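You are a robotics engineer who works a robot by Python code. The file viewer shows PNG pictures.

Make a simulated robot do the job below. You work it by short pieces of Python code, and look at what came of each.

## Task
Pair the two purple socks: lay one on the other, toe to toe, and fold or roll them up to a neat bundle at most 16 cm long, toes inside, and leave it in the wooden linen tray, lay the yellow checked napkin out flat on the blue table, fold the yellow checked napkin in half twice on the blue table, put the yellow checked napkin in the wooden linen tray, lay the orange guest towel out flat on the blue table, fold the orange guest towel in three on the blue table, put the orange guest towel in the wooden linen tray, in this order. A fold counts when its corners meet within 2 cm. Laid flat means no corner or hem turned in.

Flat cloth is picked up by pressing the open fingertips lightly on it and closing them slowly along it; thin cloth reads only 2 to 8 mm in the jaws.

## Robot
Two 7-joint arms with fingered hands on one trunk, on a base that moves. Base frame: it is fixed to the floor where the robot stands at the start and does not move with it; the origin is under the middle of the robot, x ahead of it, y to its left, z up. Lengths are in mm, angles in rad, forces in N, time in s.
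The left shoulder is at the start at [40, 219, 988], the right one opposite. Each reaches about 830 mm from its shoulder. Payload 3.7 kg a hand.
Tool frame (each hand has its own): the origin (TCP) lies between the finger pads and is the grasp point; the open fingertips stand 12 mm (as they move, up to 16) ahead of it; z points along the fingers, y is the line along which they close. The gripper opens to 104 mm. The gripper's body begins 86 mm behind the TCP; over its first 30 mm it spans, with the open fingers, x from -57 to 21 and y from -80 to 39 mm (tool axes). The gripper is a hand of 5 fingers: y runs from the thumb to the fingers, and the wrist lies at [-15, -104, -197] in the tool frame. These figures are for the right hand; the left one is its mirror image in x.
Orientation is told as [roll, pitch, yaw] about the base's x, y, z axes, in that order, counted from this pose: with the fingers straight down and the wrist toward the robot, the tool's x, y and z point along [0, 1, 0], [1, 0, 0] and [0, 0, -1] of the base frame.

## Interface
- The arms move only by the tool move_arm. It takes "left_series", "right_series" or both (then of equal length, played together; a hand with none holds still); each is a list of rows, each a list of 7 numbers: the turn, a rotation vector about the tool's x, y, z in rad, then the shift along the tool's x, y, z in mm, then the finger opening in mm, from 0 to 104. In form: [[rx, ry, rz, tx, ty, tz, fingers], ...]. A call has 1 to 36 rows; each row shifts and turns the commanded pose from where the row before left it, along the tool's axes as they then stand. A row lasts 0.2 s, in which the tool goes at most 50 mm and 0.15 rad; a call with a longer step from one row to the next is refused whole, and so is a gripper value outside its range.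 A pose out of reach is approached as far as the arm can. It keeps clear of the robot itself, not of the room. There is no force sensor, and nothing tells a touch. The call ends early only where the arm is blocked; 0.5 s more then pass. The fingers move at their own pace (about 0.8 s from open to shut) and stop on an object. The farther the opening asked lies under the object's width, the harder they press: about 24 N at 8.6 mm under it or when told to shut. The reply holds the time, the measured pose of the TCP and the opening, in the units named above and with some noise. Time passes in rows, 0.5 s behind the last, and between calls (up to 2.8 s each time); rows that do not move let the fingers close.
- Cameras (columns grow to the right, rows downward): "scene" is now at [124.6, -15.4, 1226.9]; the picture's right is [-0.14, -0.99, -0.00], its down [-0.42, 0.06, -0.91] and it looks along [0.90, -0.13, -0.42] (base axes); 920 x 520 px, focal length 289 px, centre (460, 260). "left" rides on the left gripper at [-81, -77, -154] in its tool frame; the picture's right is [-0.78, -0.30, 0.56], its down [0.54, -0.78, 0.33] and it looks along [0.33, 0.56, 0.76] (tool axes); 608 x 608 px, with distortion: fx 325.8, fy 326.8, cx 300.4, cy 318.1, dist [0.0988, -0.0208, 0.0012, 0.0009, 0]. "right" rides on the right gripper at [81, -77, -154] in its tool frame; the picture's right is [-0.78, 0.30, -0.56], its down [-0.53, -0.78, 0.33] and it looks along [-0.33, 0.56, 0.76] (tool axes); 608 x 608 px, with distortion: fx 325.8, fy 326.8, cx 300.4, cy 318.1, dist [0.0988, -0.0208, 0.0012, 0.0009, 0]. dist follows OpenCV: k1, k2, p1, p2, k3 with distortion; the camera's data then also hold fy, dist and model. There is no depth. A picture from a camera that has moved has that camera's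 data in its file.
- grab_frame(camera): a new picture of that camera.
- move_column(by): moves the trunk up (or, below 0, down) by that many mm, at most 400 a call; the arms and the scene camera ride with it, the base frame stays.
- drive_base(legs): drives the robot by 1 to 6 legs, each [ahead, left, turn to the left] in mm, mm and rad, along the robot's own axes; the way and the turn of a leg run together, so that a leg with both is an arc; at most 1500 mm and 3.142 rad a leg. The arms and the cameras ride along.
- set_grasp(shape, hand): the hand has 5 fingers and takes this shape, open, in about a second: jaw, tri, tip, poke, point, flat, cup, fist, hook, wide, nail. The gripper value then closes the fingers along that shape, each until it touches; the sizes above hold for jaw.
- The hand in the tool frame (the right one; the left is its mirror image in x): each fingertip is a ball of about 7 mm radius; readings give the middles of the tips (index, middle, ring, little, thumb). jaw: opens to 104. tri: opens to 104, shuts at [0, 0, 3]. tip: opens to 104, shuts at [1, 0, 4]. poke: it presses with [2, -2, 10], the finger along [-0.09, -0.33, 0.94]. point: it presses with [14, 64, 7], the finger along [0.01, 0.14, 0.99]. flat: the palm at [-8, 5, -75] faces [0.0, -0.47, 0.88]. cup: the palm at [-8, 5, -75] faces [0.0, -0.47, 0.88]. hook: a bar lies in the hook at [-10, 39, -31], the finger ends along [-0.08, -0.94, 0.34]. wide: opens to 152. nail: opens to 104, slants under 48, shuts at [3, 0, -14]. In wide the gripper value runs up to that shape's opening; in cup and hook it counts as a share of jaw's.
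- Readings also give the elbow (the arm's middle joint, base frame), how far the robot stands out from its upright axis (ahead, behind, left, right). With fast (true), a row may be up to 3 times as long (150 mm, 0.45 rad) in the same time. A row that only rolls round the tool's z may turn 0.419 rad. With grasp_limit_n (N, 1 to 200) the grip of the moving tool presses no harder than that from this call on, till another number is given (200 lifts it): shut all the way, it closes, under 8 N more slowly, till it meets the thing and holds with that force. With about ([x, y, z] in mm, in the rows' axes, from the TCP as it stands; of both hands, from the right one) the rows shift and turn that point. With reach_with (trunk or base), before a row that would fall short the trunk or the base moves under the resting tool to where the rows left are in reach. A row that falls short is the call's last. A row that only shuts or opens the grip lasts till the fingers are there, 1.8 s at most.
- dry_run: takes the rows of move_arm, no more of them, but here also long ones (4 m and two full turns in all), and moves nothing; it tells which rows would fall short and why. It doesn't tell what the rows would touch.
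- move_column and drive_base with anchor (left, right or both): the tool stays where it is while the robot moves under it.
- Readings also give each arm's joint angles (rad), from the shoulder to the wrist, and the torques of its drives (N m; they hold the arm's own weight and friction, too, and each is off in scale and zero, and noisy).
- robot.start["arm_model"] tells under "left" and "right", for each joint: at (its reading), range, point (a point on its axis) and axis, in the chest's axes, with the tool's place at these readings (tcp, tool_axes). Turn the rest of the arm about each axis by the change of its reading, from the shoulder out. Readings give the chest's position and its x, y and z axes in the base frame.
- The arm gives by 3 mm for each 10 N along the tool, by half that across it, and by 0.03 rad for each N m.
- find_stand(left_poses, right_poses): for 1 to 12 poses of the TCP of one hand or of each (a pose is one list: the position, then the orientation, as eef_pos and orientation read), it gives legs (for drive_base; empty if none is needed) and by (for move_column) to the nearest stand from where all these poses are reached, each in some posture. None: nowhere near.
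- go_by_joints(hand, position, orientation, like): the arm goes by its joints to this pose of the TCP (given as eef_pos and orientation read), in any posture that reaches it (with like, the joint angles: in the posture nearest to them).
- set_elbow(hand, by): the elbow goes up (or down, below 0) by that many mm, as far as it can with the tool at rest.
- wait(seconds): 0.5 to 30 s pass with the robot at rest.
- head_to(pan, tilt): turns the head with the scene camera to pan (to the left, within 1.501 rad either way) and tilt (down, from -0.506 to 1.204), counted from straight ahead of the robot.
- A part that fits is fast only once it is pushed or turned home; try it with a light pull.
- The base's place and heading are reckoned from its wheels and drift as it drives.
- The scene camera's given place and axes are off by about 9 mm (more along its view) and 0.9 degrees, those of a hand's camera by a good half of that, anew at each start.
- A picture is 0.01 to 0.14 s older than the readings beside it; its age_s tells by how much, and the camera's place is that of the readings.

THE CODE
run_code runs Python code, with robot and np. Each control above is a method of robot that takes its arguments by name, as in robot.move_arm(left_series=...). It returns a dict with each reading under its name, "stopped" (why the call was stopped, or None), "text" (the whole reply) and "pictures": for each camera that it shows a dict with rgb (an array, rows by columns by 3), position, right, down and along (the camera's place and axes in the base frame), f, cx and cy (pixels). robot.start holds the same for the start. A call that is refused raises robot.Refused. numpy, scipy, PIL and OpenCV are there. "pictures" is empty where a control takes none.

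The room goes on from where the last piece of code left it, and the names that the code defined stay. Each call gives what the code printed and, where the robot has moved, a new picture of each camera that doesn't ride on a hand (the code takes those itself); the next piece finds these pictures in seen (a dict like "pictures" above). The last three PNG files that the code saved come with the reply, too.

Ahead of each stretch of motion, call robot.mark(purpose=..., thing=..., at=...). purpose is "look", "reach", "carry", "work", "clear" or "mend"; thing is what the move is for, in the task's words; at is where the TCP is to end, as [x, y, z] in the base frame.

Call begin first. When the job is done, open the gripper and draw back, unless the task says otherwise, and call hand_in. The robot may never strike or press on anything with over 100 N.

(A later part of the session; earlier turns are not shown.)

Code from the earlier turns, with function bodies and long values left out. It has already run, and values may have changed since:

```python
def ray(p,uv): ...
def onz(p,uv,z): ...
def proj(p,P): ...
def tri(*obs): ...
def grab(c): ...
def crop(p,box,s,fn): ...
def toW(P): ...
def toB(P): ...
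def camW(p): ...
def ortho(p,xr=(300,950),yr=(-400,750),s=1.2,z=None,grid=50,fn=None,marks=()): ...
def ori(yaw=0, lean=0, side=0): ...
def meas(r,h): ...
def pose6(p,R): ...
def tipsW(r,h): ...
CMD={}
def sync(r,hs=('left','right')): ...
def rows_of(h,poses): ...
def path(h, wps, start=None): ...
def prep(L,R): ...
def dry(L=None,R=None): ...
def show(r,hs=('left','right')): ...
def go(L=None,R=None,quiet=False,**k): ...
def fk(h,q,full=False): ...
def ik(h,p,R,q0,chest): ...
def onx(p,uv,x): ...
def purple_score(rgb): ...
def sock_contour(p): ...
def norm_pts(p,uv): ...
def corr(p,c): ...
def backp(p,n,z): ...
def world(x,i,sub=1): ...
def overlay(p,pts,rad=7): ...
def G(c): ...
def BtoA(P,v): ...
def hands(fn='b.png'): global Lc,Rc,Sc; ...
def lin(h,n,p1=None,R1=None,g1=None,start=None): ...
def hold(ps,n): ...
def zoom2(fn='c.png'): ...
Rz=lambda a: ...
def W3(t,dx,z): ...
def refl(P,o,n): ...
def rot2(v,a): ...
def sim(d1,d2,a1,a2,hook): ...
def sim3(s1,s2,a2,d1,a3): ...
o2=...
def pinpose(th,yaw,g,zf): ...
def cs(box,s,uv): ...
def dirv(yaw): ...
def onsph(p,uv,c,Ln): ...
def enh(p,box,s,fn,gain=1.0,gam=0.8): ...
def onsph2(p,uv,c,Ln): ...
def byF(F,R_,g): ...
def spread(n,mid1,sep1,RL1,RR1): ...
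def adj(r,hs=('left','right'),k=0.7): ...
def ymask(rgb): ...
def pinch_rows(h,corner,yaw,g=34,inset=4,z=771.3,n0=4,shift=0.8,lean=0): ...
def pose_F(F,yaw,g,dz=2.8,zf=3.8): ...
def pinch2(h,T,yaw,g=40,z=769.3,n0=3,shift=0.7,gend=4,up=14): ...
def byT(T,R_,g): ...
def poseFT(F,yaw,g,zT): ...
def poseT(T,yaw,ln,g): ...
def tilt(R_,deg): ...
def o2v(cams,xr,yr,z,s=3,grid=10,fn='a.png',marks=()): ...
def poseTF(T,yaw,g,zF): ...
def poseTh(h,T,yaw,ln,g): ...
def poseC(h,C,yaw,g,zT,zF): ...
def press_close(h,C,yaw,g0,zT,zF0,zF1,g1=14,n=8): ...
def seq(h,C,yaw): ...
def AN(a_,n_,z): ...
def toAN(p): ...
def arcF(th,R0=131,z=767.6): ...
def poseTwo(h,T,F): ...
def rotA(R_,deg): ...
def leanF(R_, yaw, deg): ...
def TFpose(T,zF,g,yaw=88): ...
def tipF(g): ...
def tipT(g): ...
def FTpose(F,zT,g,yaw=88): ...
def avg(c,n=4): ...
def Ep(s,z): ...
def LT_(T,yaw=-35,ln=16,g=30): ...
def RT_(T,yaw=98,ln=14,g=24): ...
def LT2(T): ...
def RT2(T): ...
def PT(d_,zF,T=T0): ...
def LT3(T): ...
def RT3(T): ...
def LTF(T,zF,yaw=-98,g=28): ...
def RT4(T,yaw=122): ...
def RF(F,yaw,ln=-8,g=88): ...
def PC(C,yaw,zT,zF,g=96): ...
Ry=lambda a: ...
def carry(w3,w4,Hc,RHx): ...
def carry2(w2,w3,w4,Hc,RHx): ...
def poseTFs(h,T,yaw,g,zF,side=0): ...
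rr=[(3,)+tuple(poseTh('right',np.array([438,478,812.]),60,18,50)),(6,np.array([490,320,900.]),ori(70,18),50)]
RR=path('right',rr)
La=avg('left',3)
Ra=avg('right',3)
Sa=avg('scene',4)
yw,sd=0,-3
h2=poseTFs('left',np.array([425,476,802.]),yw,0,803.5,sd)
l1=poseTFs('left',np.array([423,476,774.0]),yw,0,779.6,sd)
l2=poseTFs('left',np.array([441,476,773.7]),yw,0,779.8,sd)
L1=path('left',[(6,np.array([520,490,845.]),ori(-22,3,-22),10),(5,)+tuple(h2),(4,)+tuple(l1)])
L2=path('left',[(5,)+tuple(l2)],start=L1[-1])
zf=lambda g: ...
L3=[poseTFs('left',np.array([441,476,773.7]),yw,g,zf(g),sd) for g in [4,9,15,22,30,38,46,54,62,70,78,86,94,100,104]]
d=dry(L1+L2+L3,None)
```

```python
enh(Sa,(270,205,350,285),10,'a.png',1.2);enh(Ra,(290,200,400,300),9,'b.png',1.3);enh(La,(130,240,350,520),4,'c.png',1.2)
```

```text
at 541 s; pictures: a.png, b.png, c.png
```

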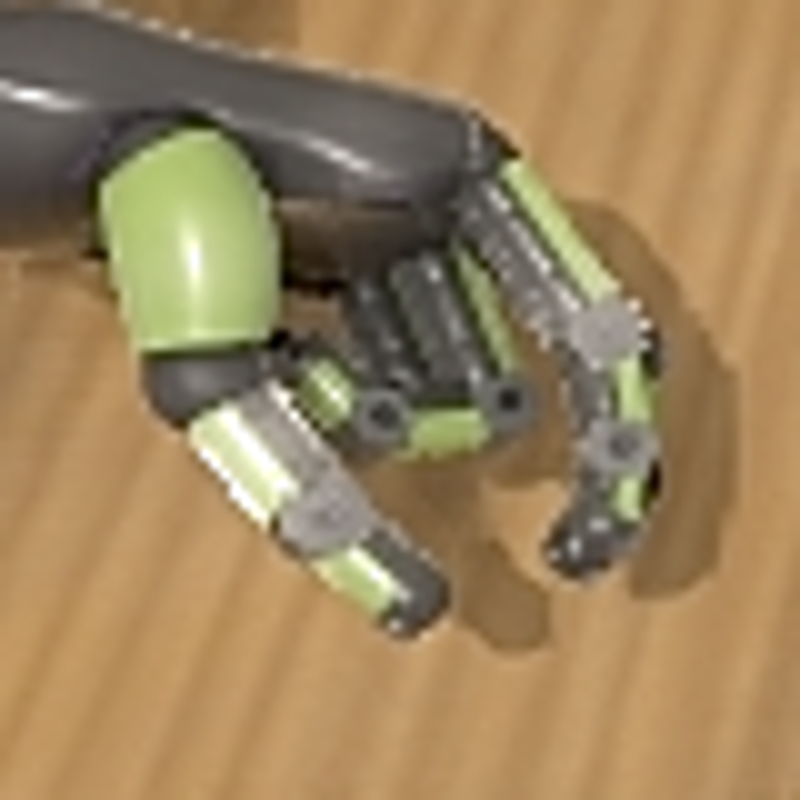

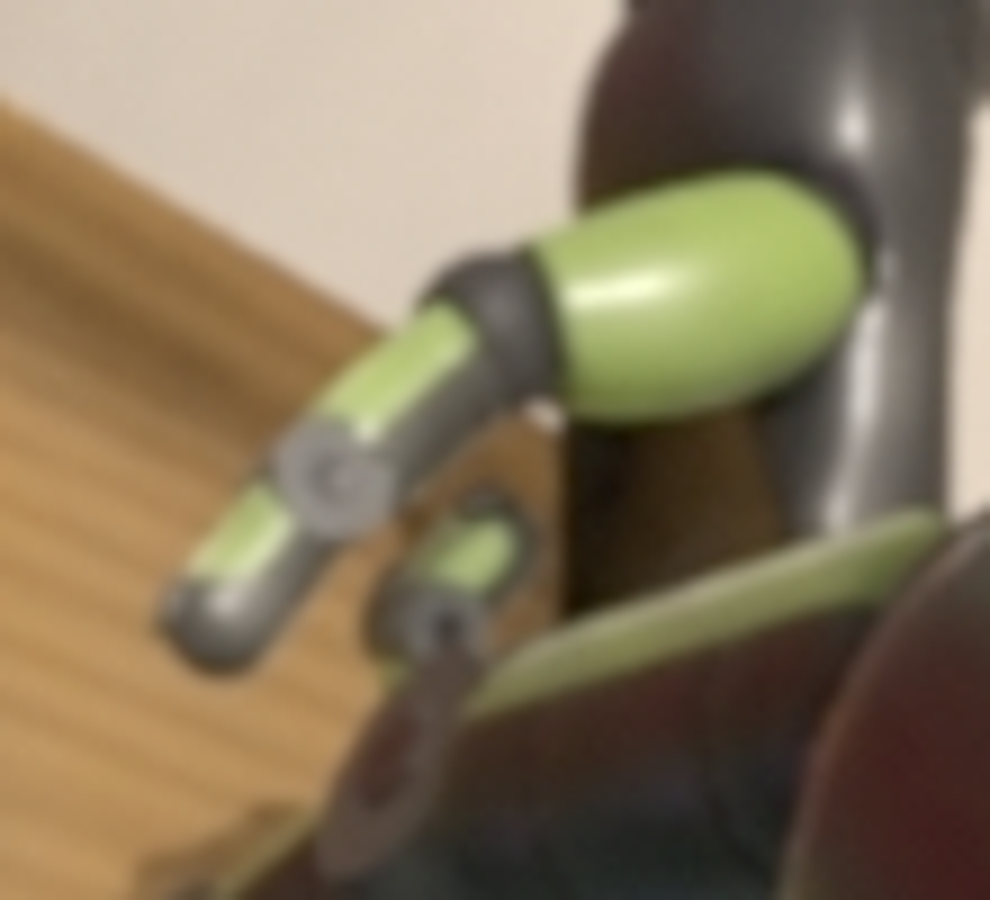

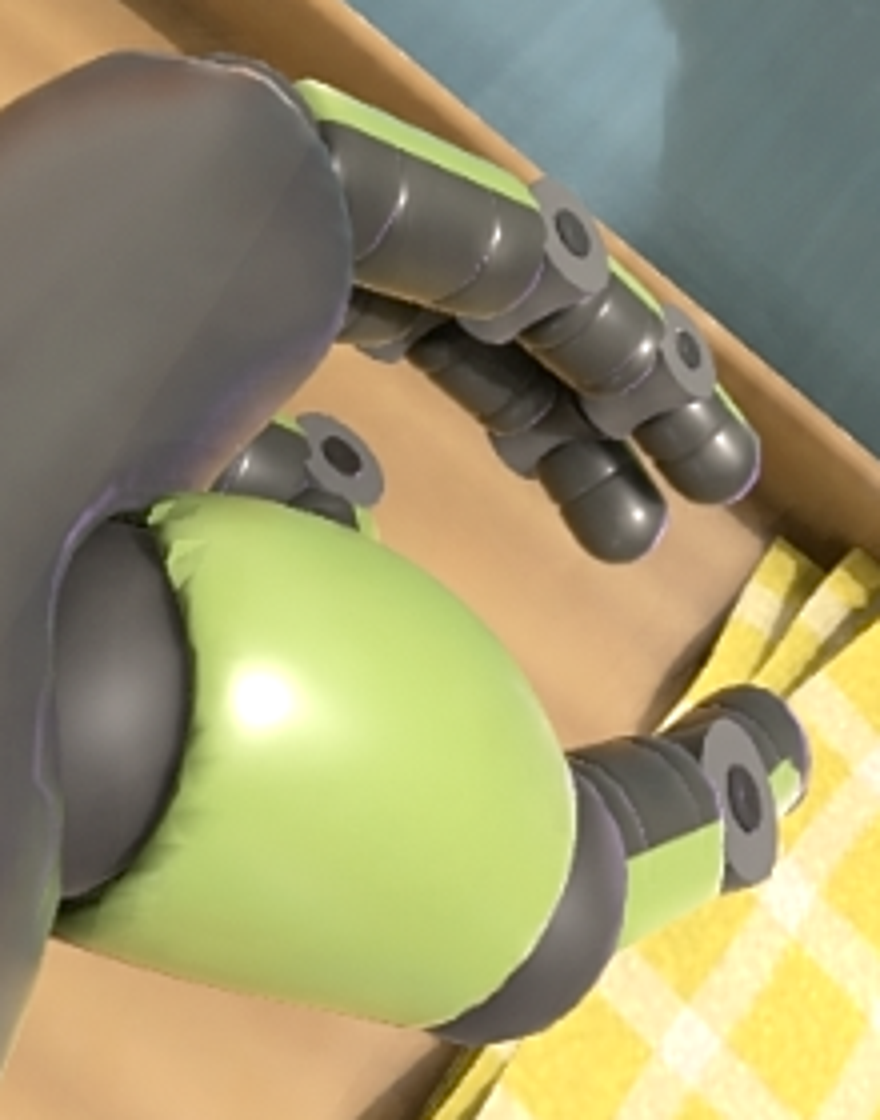

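```python
pL,RL,_=CMD['left']
bs,br,bl=(270,205),(290,200),(130,240)
for nm,s_,r_,l_ in [('tip',(412,598),(218,618),(752,745)),('IP',(325,515),(330,478),(742,797)),('MCP',(205,372),(500,325),(510,910))]:
    X,e=tri((Sa,cs(bs,10,s_)),(Ra,cs(br,9,r_)),(La,cs(bl,4,l_)));print(nm,RL.T@(X-pL),e)
for nm,s_,l_ in [('DIP',(625,447),(688,350)),('PIP',(605,335),(572,232))]:
    X,e=tri((Sa,cs(bs,10,s_)),(La,cs(bl,4,l_)));print(nm,RL.T@(X-pL),e)
o2([La,Ra,Sa],(370,450),(430,530),795,s=5,fn='c.png',grid=10)
```

```text
tip [  0.1 -20.    3.4] [0.2, 0.3, 0.5]
IP [ -7.  -30.4 -16.5] [0.5, 0.7, 0.8]
MCP [ -2.3 -38.2 -52.1] [1.4, 1.2, 2.4]
DIP [-16.4  26.5  -9.4] [0.6, 0.6]
PIP [-17.9  33.5 -33.6] [0.0, 0.0]
at 541 s; pictures: c.png
```

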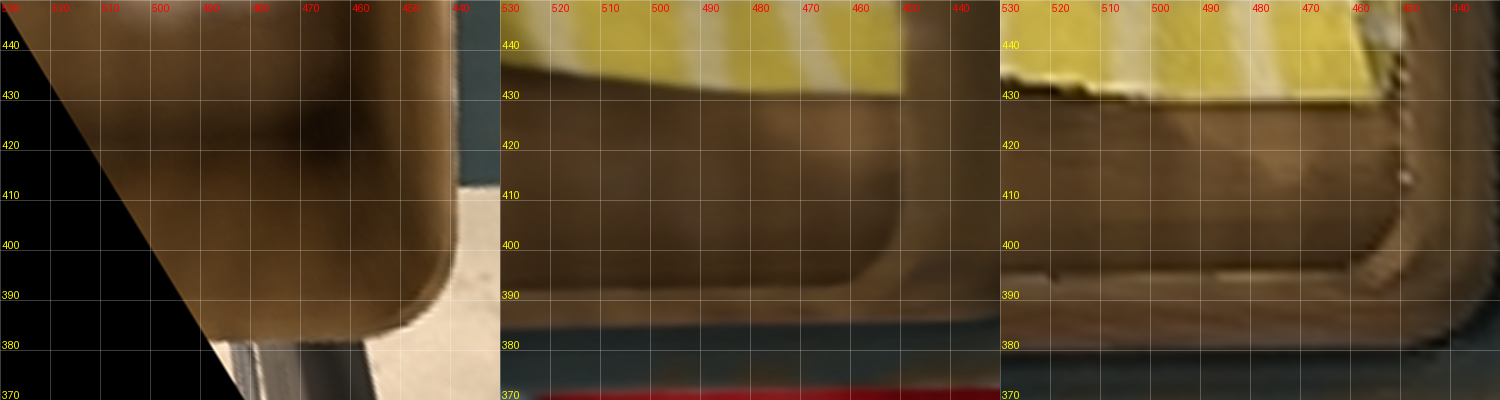

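```python
h2=poseTFs('left',np.array([427,480,802.]),-30,0,803.0,-4)
l1=poseTFs('left',np.array([426,480,774.4]),-30,0,776.9,-2)
l2=poseTFs('left',np.array([441,478,773.9]),-14,0,779.6,-2)
L1=path('left',[(6,np.array([515,490,845.]),ori(-35,0,-22),10),(5,)+tuple(h2),(3,)+tuple(l1)])
L2=path('left',[(5,)+tuple(l2)],start=L1[-1])
zf=lambda g:np.interp(g,[0,30,80,104],[779.6,780.5,779.3,779.0])
yg=lambda g:np.interp(g,[0,20,50,104],[-14,-7,-4.5,-4])
L3=[poseTFs('left',np.array([441,478,773.9]),yg(g),g,zf(g),-2) for g in [4,9,15,22,30,38,46,54,62,70,78,86,94,100,104]]
d=dry(L1+L2+L3,None);assert 'short' not in d['text']
robot.mark(purpose='mend',thing='yellow checked napkin',at=list(toB(l2[0])))
r=go(L1+L2)
print(tipsW(r,'left'))
hands()
La=avg('left',3);Ra=avg('right',3)
enh(La,(150,200,450,500),3,'a.png',1.2);enh(Ra,(90,190,310,360),5,'c.png',1.2)
```

```text
left_series 34 max step 22.6 max turn 0.103
every row is in reach
left fingertips at the last pose, as now bent (base frame): [[844.0, -227.0, 776.0], [851.0, -212.0, 775.0], [832.0, -182.0, 832.0], [835.0, -171.0, 838.0], [812.0, -204.0, 774.0]]
t 545.7
left at [444.9 477.  779.4] err [-0.9 -0.4 -0.9] rot err(mrad) [-5.9 -4.4 -0.7] w 0.1 cmd 0.0 tipz [776.4 777.7 837.  840.4 776.4]
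    q [1.159, 1.58, -2.253, 2.382, -0.906, -0.735, 2.068] tau [3.11, 4.67, 3.55, 3.63, -0.71, -0.52, 0.1]
[[447.8 467.  776.4]
 [452.  485.5 777.7]
 [421.9 511.  837. ]
 [422.5 523.6 840.4]
 [444.1 477.6 776.4]]
at 546 s; pictures: scene, b.png, a.png, c.png
```

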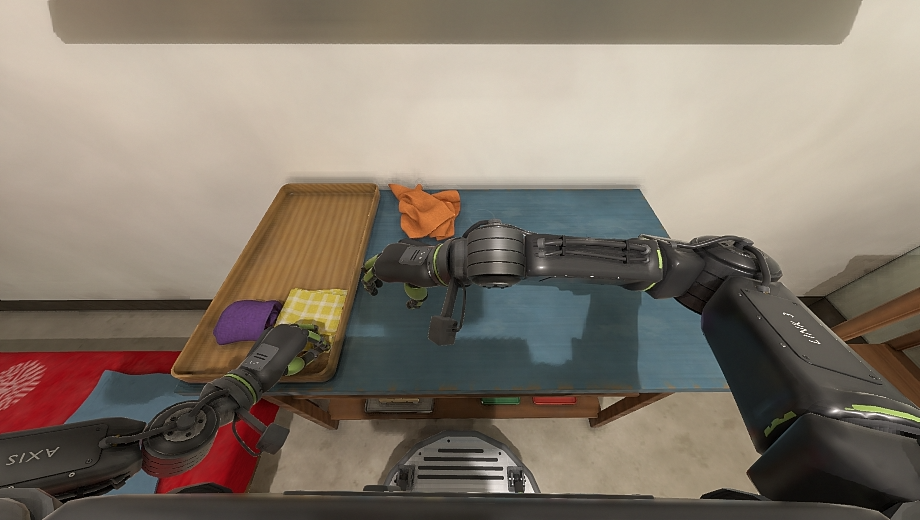

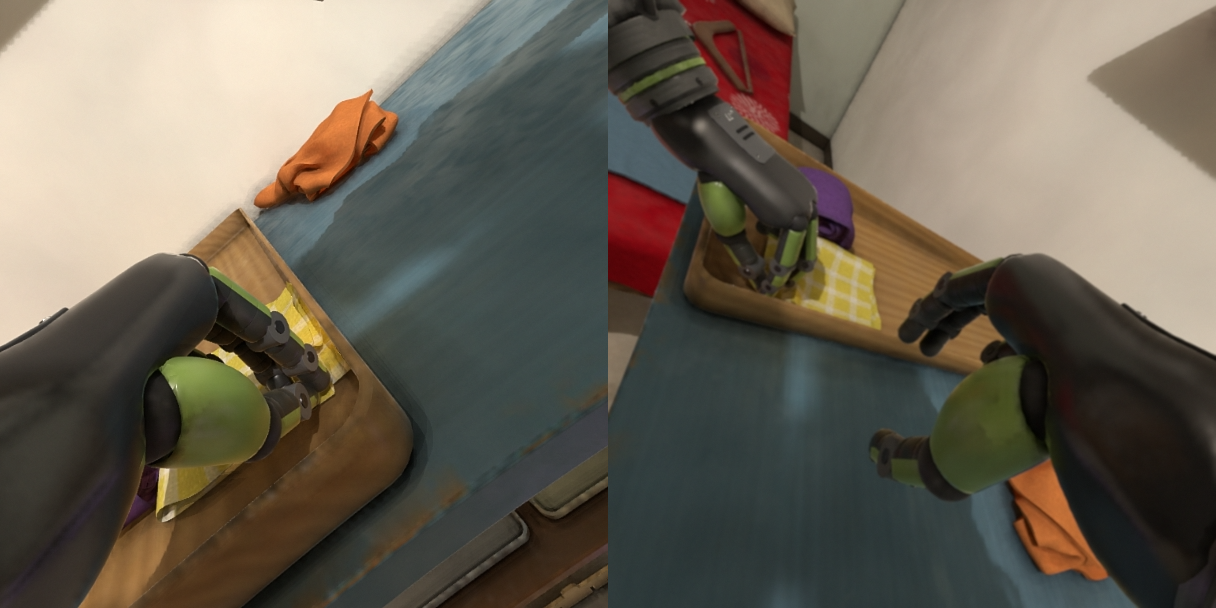

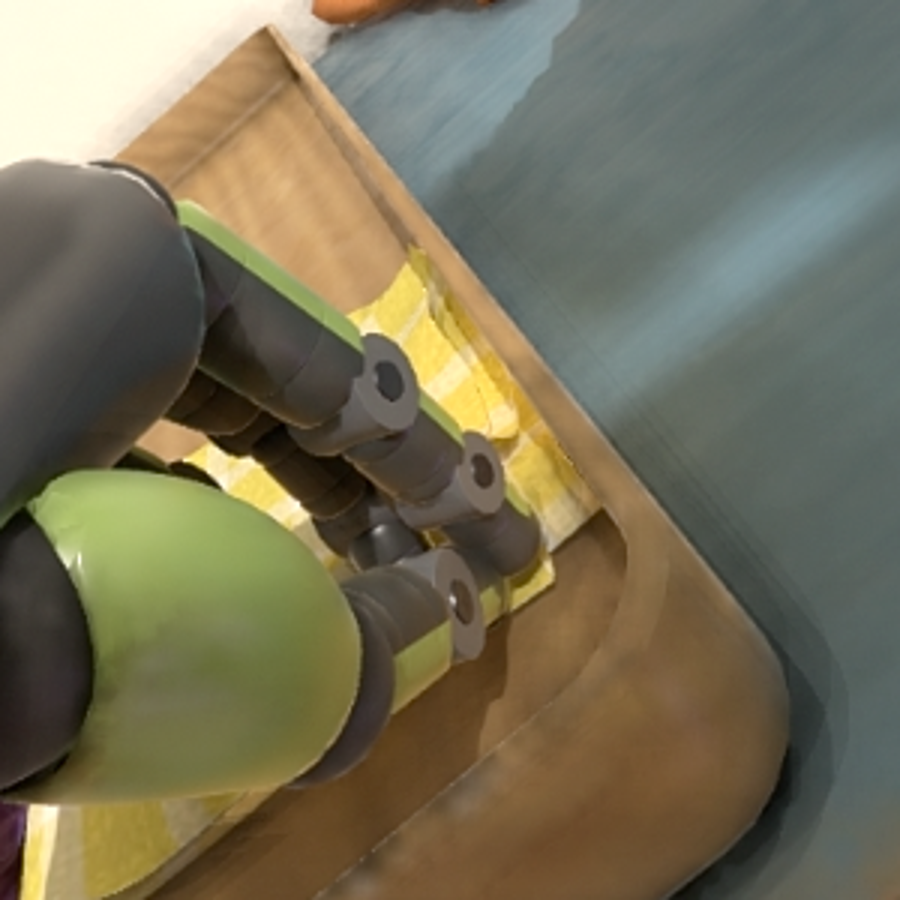

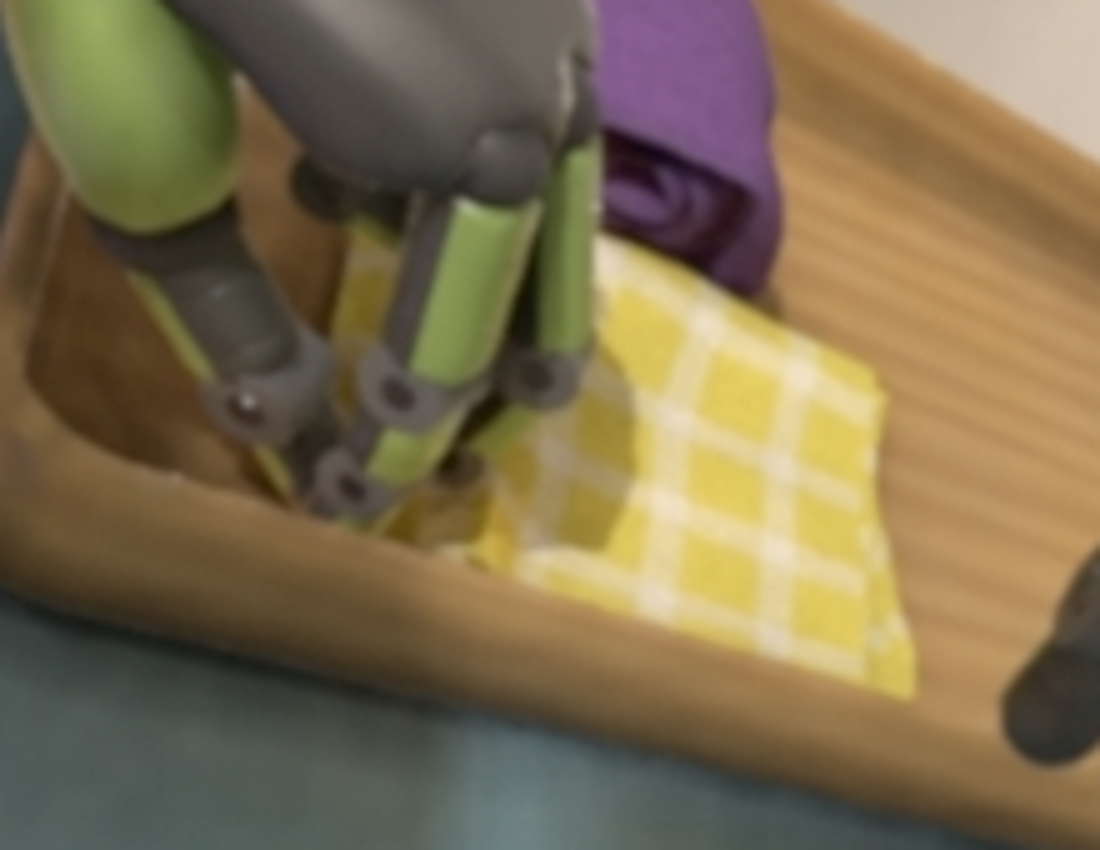

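```python
bl=(150,200)
for nm,uv in [('top corner',(553,583)),('lower corner',(603,510)),('edge',(500,615)),('edge2',(270,795)),('ruck',(497,437)),('far',(417,248))]:
    print(nm,[np.round(onz(La,cs(bl,3,uv),z)[:2],1) for z in (768,772,780)])
enh(La,(260,270,380,430),7,'a.png',1.3)
```

```text
top corner [array([440.8, 464.1]), array([436.5, 463.1]), array([427.8, 461.2])]
lower corner [array([447.5, 449.4]), array([443. , 448.9]), array([433.8, 447.9])]
edge [array([442.9, 475.5]), array([438.5, 474.2]), array([429.6, 471.5])]
edge2 [array([444.5, 530.4]), array([440. , 527.2]), array([431.1, 520.9])]
ruck [array([487.3, 459.9]), array([481.4, 459.1]), array([469.6, 457.4])]
far [array([598.3, 452.4]), array([588.7, 451.9]), array([569.5, 450.7])]
at 546 s; pictures: a.png
```

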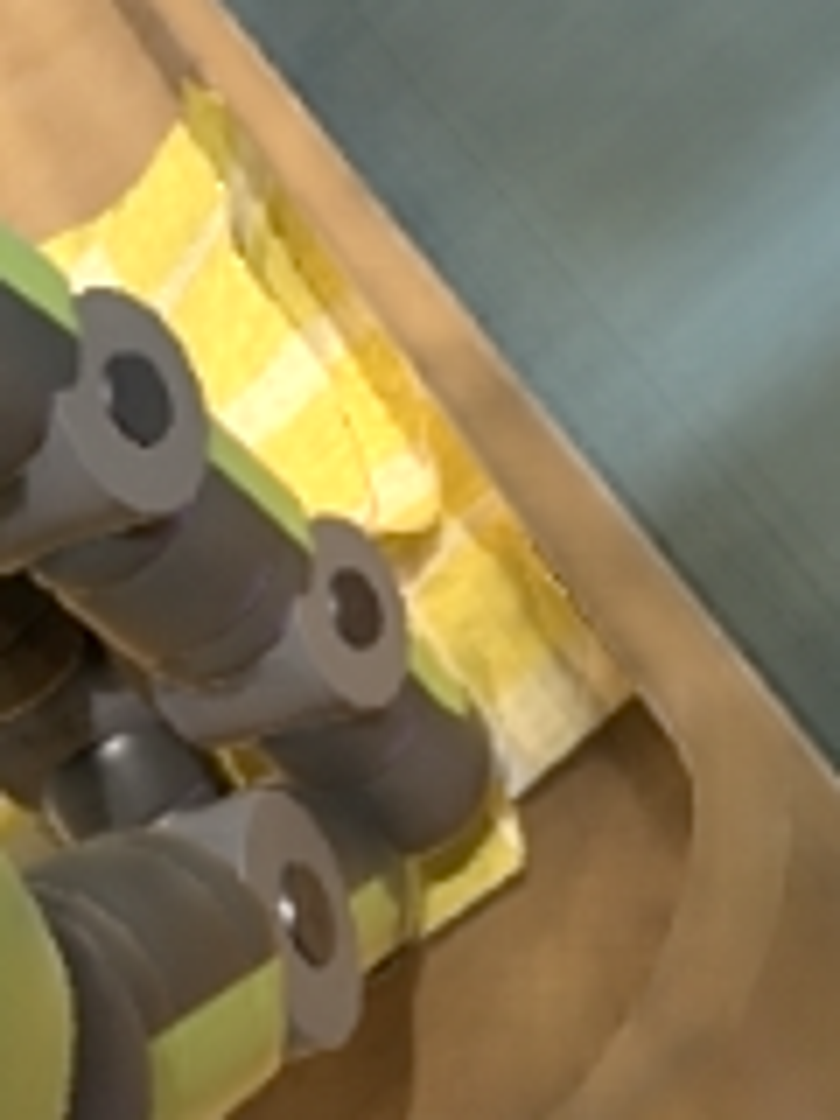

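```python
zf=lambda g:np.interp(g,[0,10,30,80,104],[780.3,780.5,780.8,779.8,779.5])
yg=lambda g:np.interp(g,[0,20,50,104],[-14,-7,-4.5,-4])
L3=[poseTFs('left',np.array([444,477.6,775.4]),yg(g),g,zf(g),-2) for g in [4,8,13,19,26,33,40,47,54,61,68,75,82,89,96,104]]
d=dry(L3,None);assert 'short' not in d['text']
robot.mark(purpose='mend',thing='yellow checked napkin',at=list(toB(L3[-1][0])))
r=go(L3)
print(tipsW(r,'left'))
hands()
La=avg('left',3);Ra=avg('right',3)
enh(La,(200,200,460,520),3,'a.png',1.2);enh(Ra,(120,190,340,360),5,'c.png',1.2)
```

```text
left_series 16 max step 5.9 max turn 0.133
every row is in reach
left fingertips at the last pose, as now bent (base frame): [[832.0, -222.0, 776.0], [840.0, -205.0, 776.0], [837.0, -184.0, 844.0], [841.0, -172.0, 848.0], [831.0, -212.0, 777.0]]
t 549.3
left at [502.9 472.5 780. ] err [ 0.2 -1.6 -0.1] rot err(mrad) [-13.    1.5  -0.8] w 101.5 cmd 104 tipz [780.1 778.5 833.6 838.7 775.2]
    q [1.279, 1.377, -1.923, 2.323, 0.314, -0.857, 1.422] tau [6.86, 3.05, 5.14, 2.45, -0.72, 0.12, 0.07]
[[561.5 459.4 780.1]
 [561.  476.9 778.5]
 [495.9 500.7 833.6]
 [495.  512.2 838.7]
 [444.4 477.1 775.2]]
at 549 s; pictures: scene, b.png, a.png, c.png
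```

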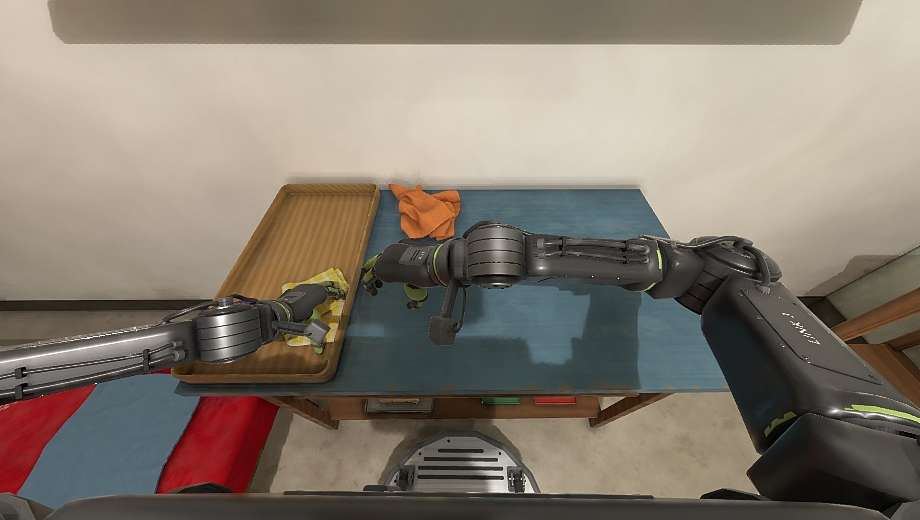

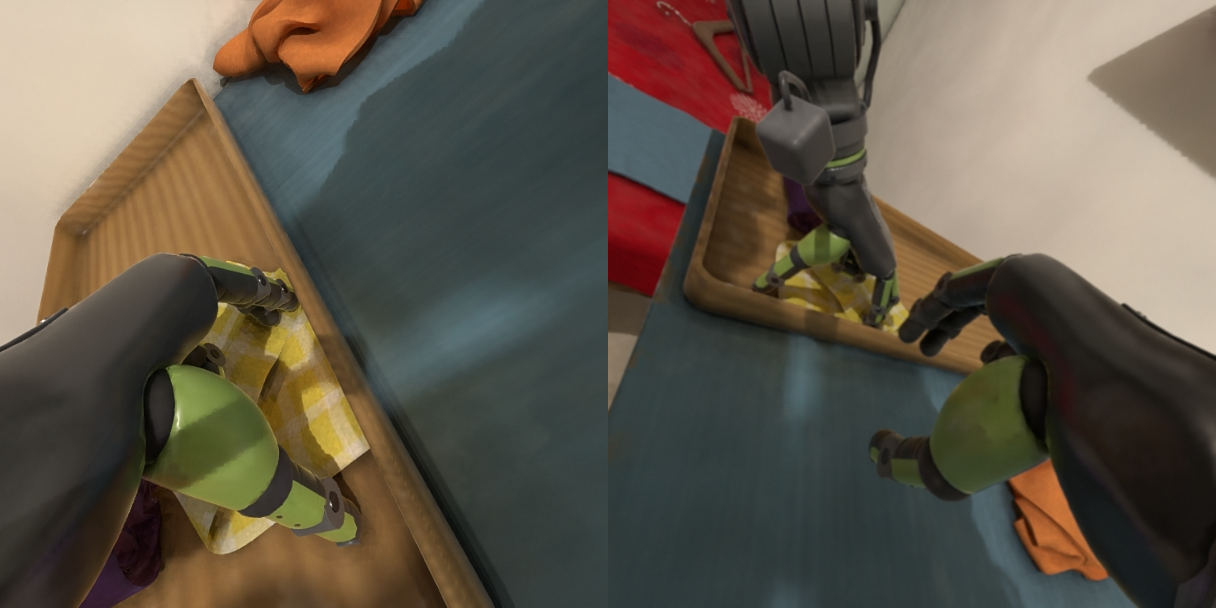

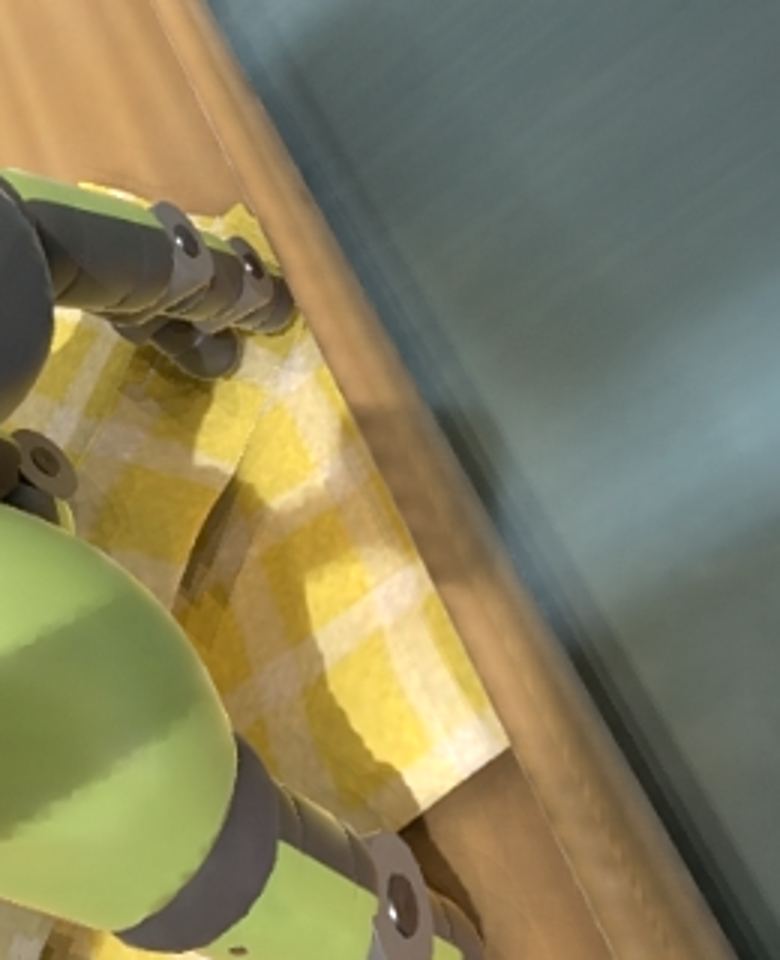

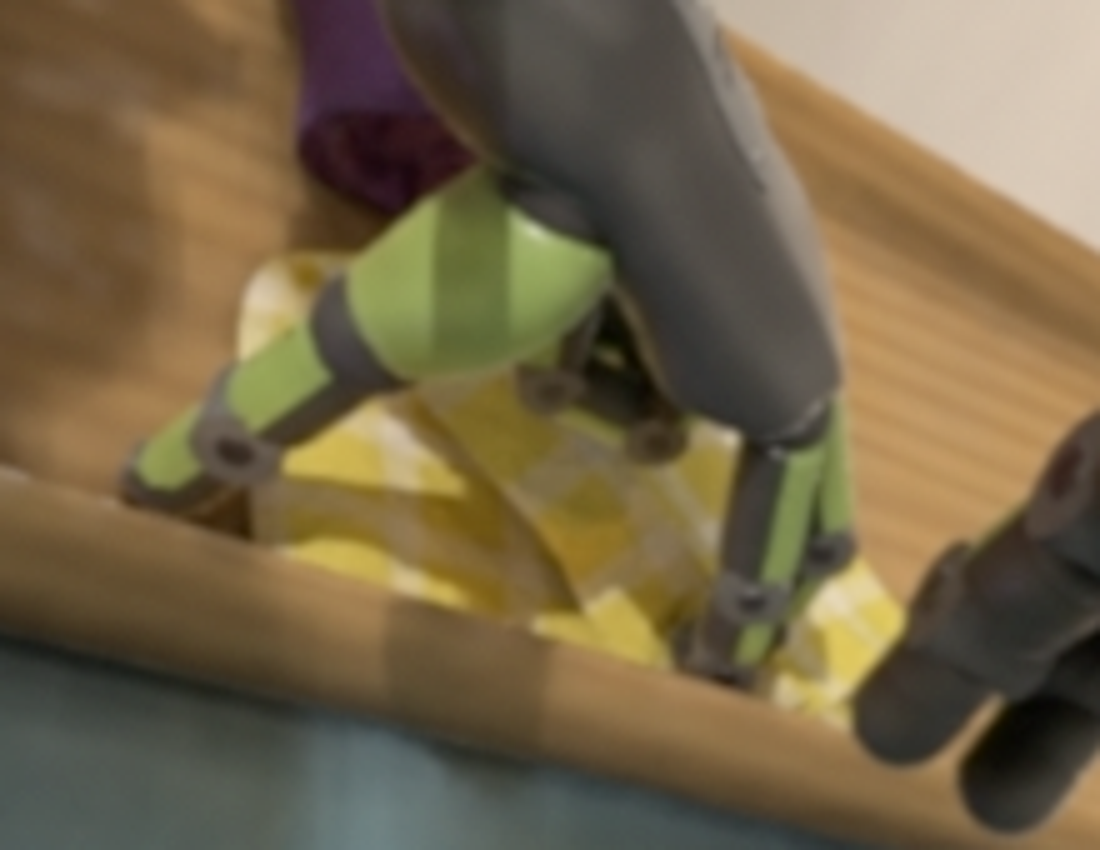

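```python
Sa=avg('scene',6)
enh(Sa,(255,255,365,365),9,'c.png',1.1)
o2([La,Ra,Sa],(430,650),(435,610),773,s=3.5,fn='a.png')
```

```text
at 549 s; pictures: c.png, a.png
```

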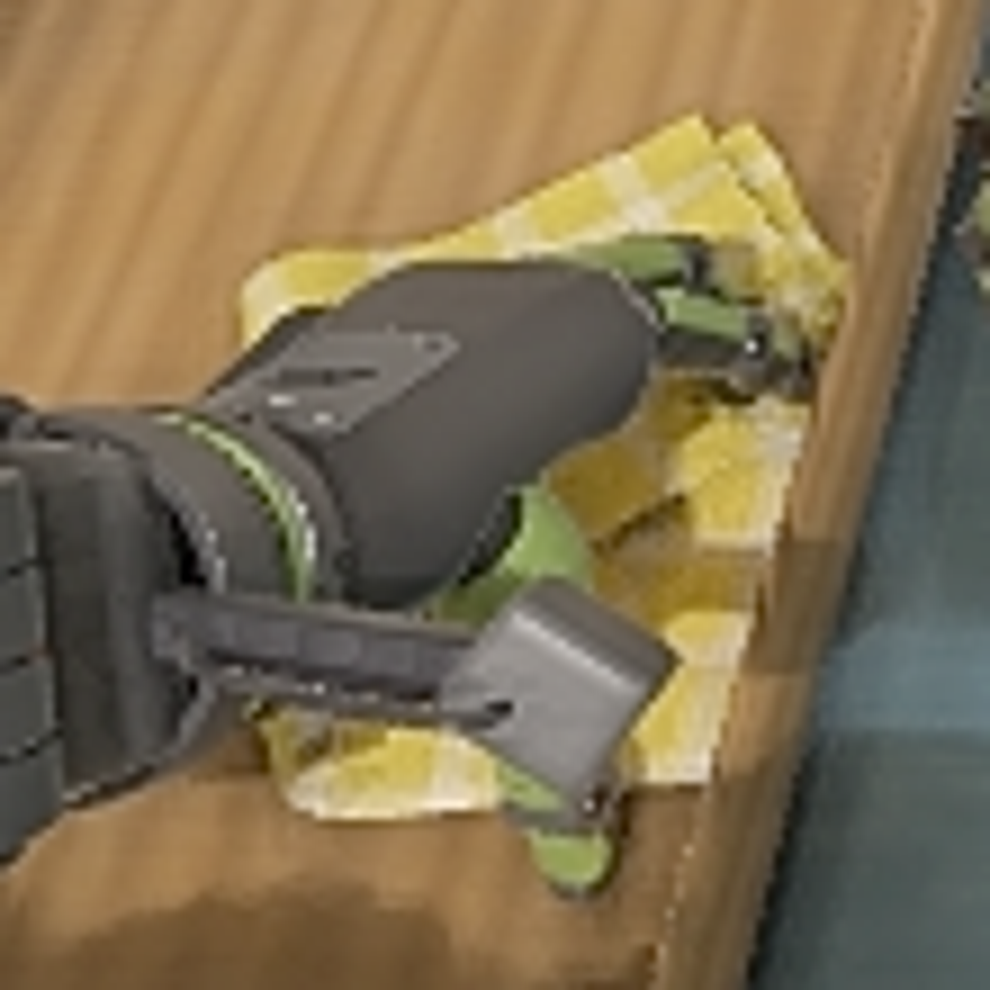

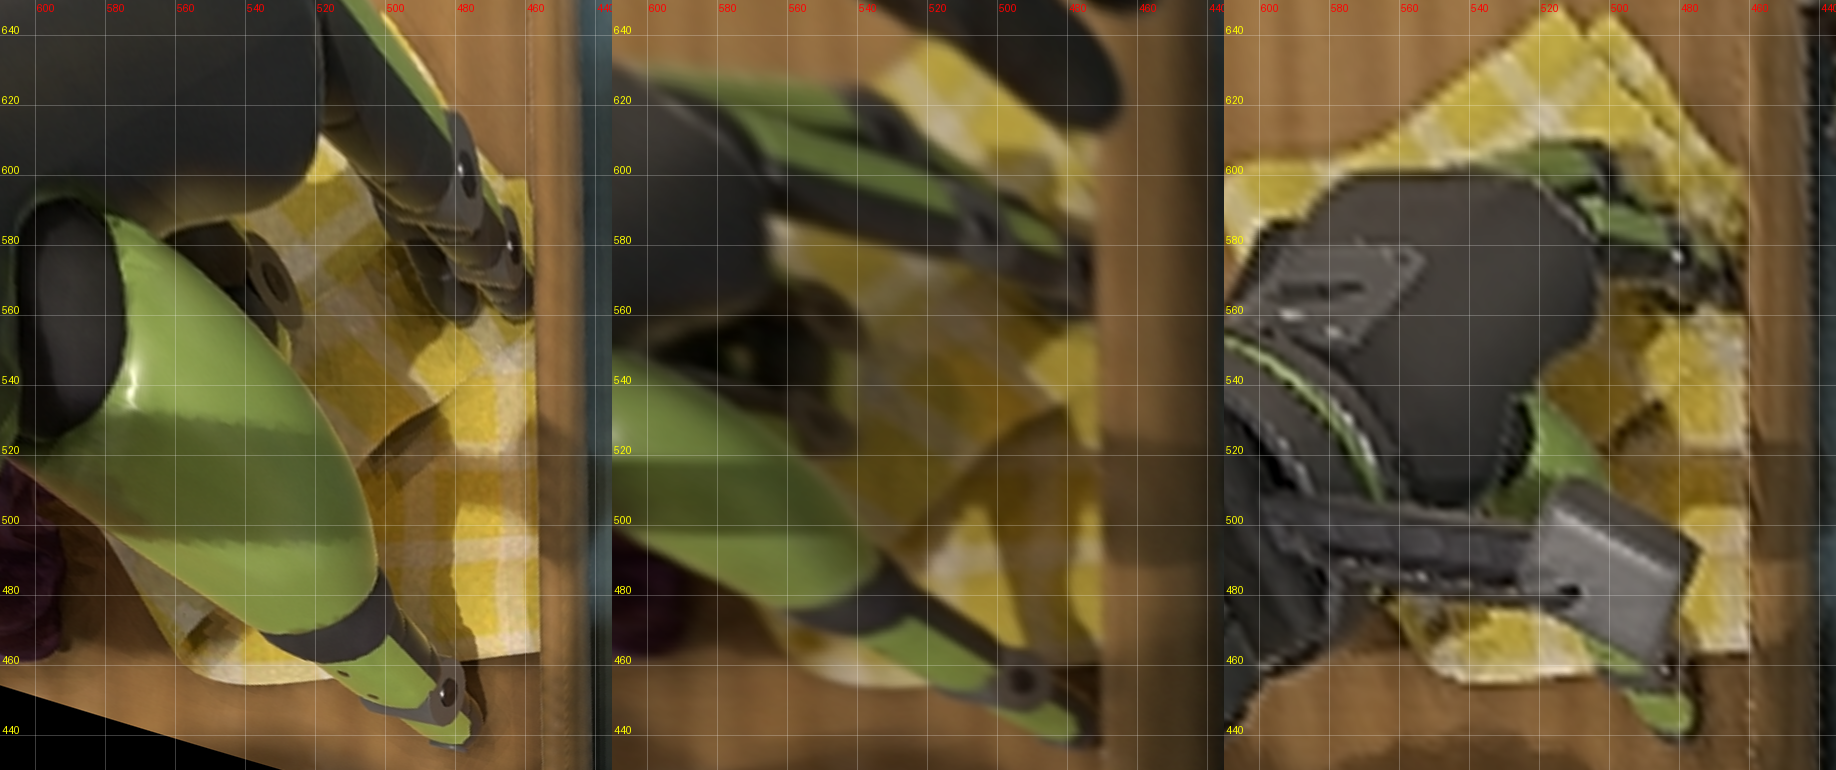

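```python
L4=[poseTFs('left',np.array([444,479,775.6]),yg(g),g,zf(g)-0.3,-2) for g in [98,92,85,78,71,64,57,50]]
robot.mark(purpose='mend',thing='yellow checked napkin',at=list(toB(L4[-1][0])))
r=go(L4)
print(tipsW(r,'left'))
hands()
La=avg('left',3);Ra=avg('right',3);Sa=avg('scene',4)
enh(La,(200,200,460,520),3,'b.png',1.2);enh(Sa,(255,255,365,365),9,'c.png',1.1)
o2([La,Ra,Sa],(430,650),(435,610),773,s=3.5,fn='a.png')
```

```text
t 551.5
left at [475.2 477.  780.4] err [-0.4 -0.1 -0.8] rot err(mrad) [-5.5 -5.  -0.9] w 53.6 cmd 50 tipz [779.9 778.8 833.7 840.1 774.3]
    q [1.208, 1.456, -1.941, 2.407, 0.133, -0.859, 1.497] tau [5.37, 3.83, 4.84, 3.3, -0.81, 0.1, 0.1]
[[508.1 466.4 779.9]
 [508.6 482.  778.8]
 [465.9 505.  833.7]
 [463.7 517.2 840.1]
 [440.6 480.4 774.3]]
at 551 s; pictures: scene, b.png, c.png, a.png
```

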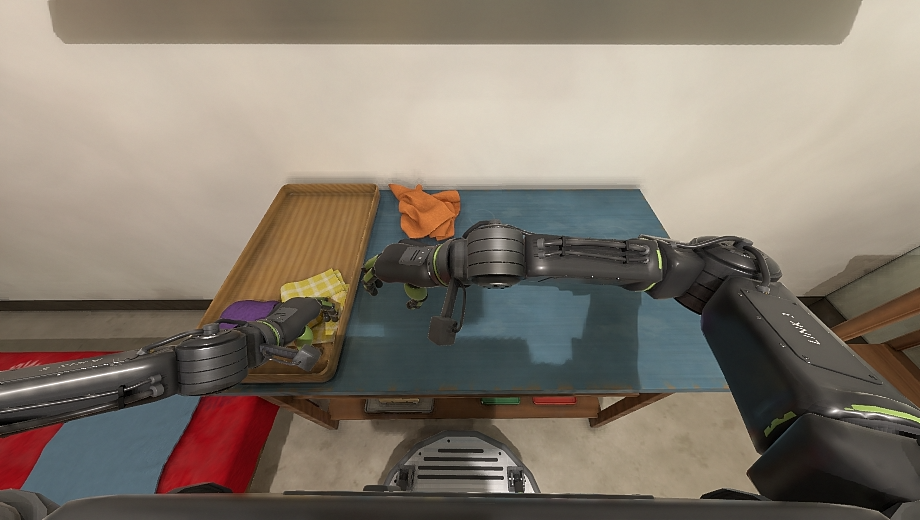

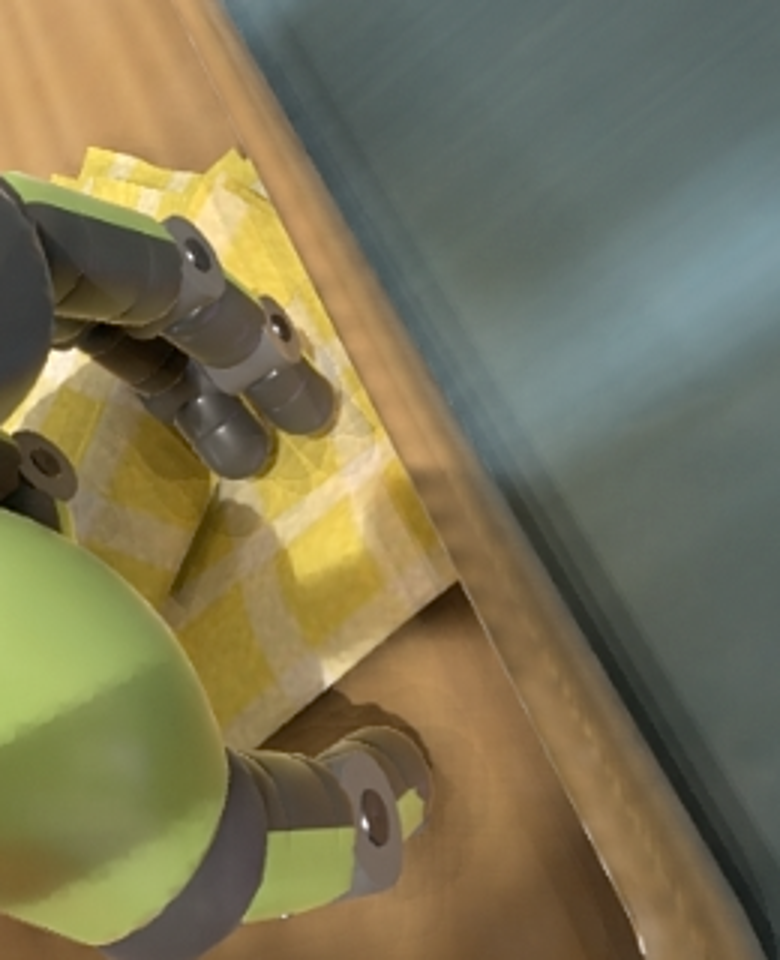

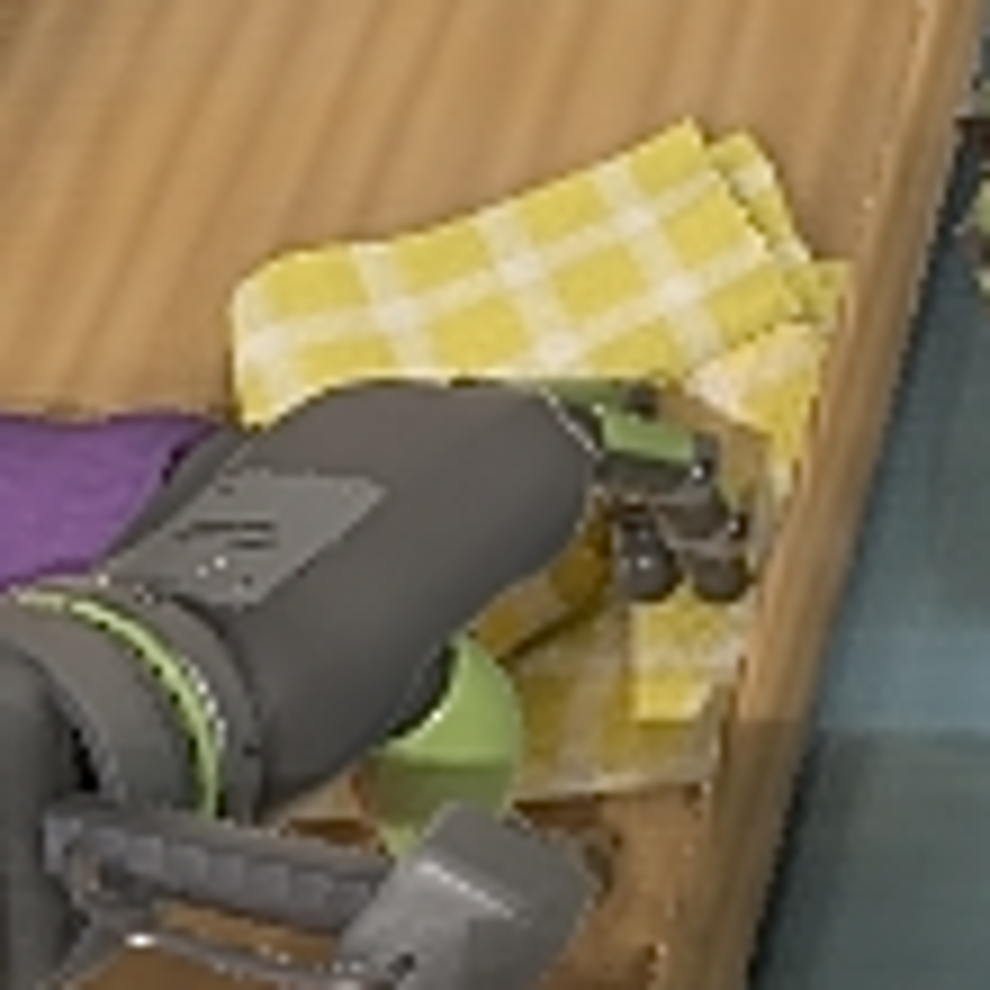

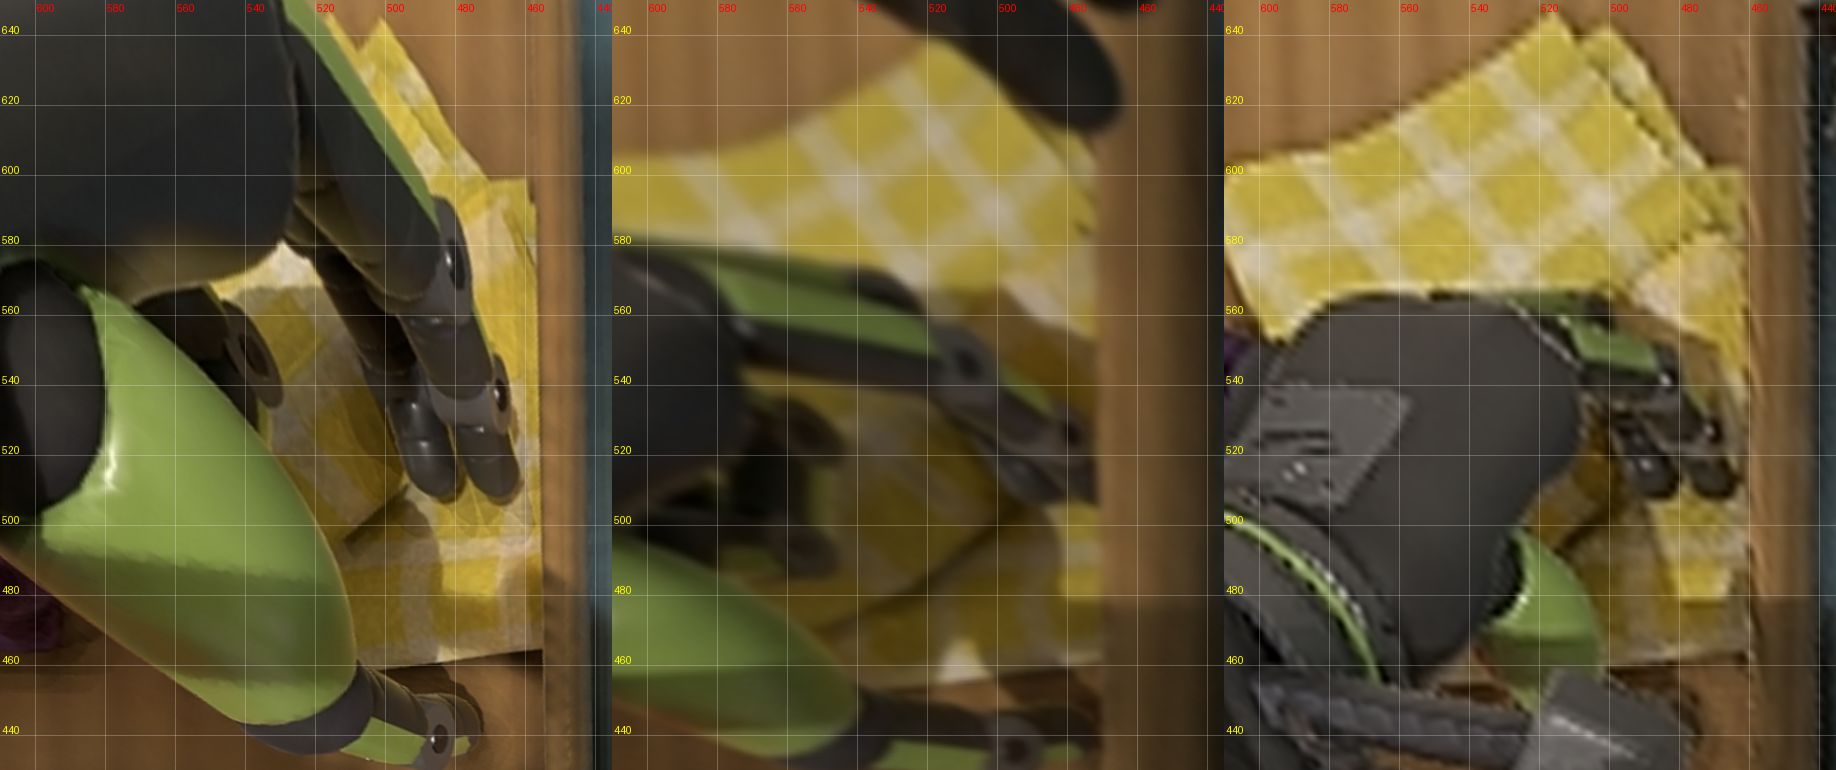

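```python
p0,R0,g0=CMD['left']
L=path('left',[(3,p0+[2,3,32],None,None),(5,np.array([520,590,880.]),ori(-25,0,-10),50)])
d=dry(L,None);assert 'short' not in d['text']
robot.mark(purpose='look',thing='yellow checked napkin',at=list(toB(L[-1][0])))
r=go(L)
hands()
La=avg('left',3);Ra=avg('right',3);Sa=avg('scene',4)
enh(Sa,(255,255,365,365),9,'c.png',1.1)
o2([La,Ra,Sa],(430,660),(435,620),773,s=3.4,fn='a.png')
```

```text
left_series 8 max step 35.7 max turn 0.080
every row is in reach
left fingertips at the last pose, as now bent (base frame): [[905.0, -137.0, 876.0], [916.0, -126.0, 873.0], [906.0, -78.0, 928.0], [914.0, -67.0, 933.0], [862.0, -84.0, 875.0]]
t 554.1
left at [519.  589.8 878. ] err [-1.  -0.2 -2. ] rot err(mrad) [-8.   0.4  2.3] w 49.7 cmd 50.0 tipz [876.2 873.1 927.7 932.6 875.1]
    q [1.424, 1.663, -1.613, 1.937, 1.854, -0.789, -0.264] tau [5.21, 2.36, 6.93, 0.73, 0.06, 0.57, 0.06]
at 554 s; pictures: scene, b.png, c.png, a.png
```

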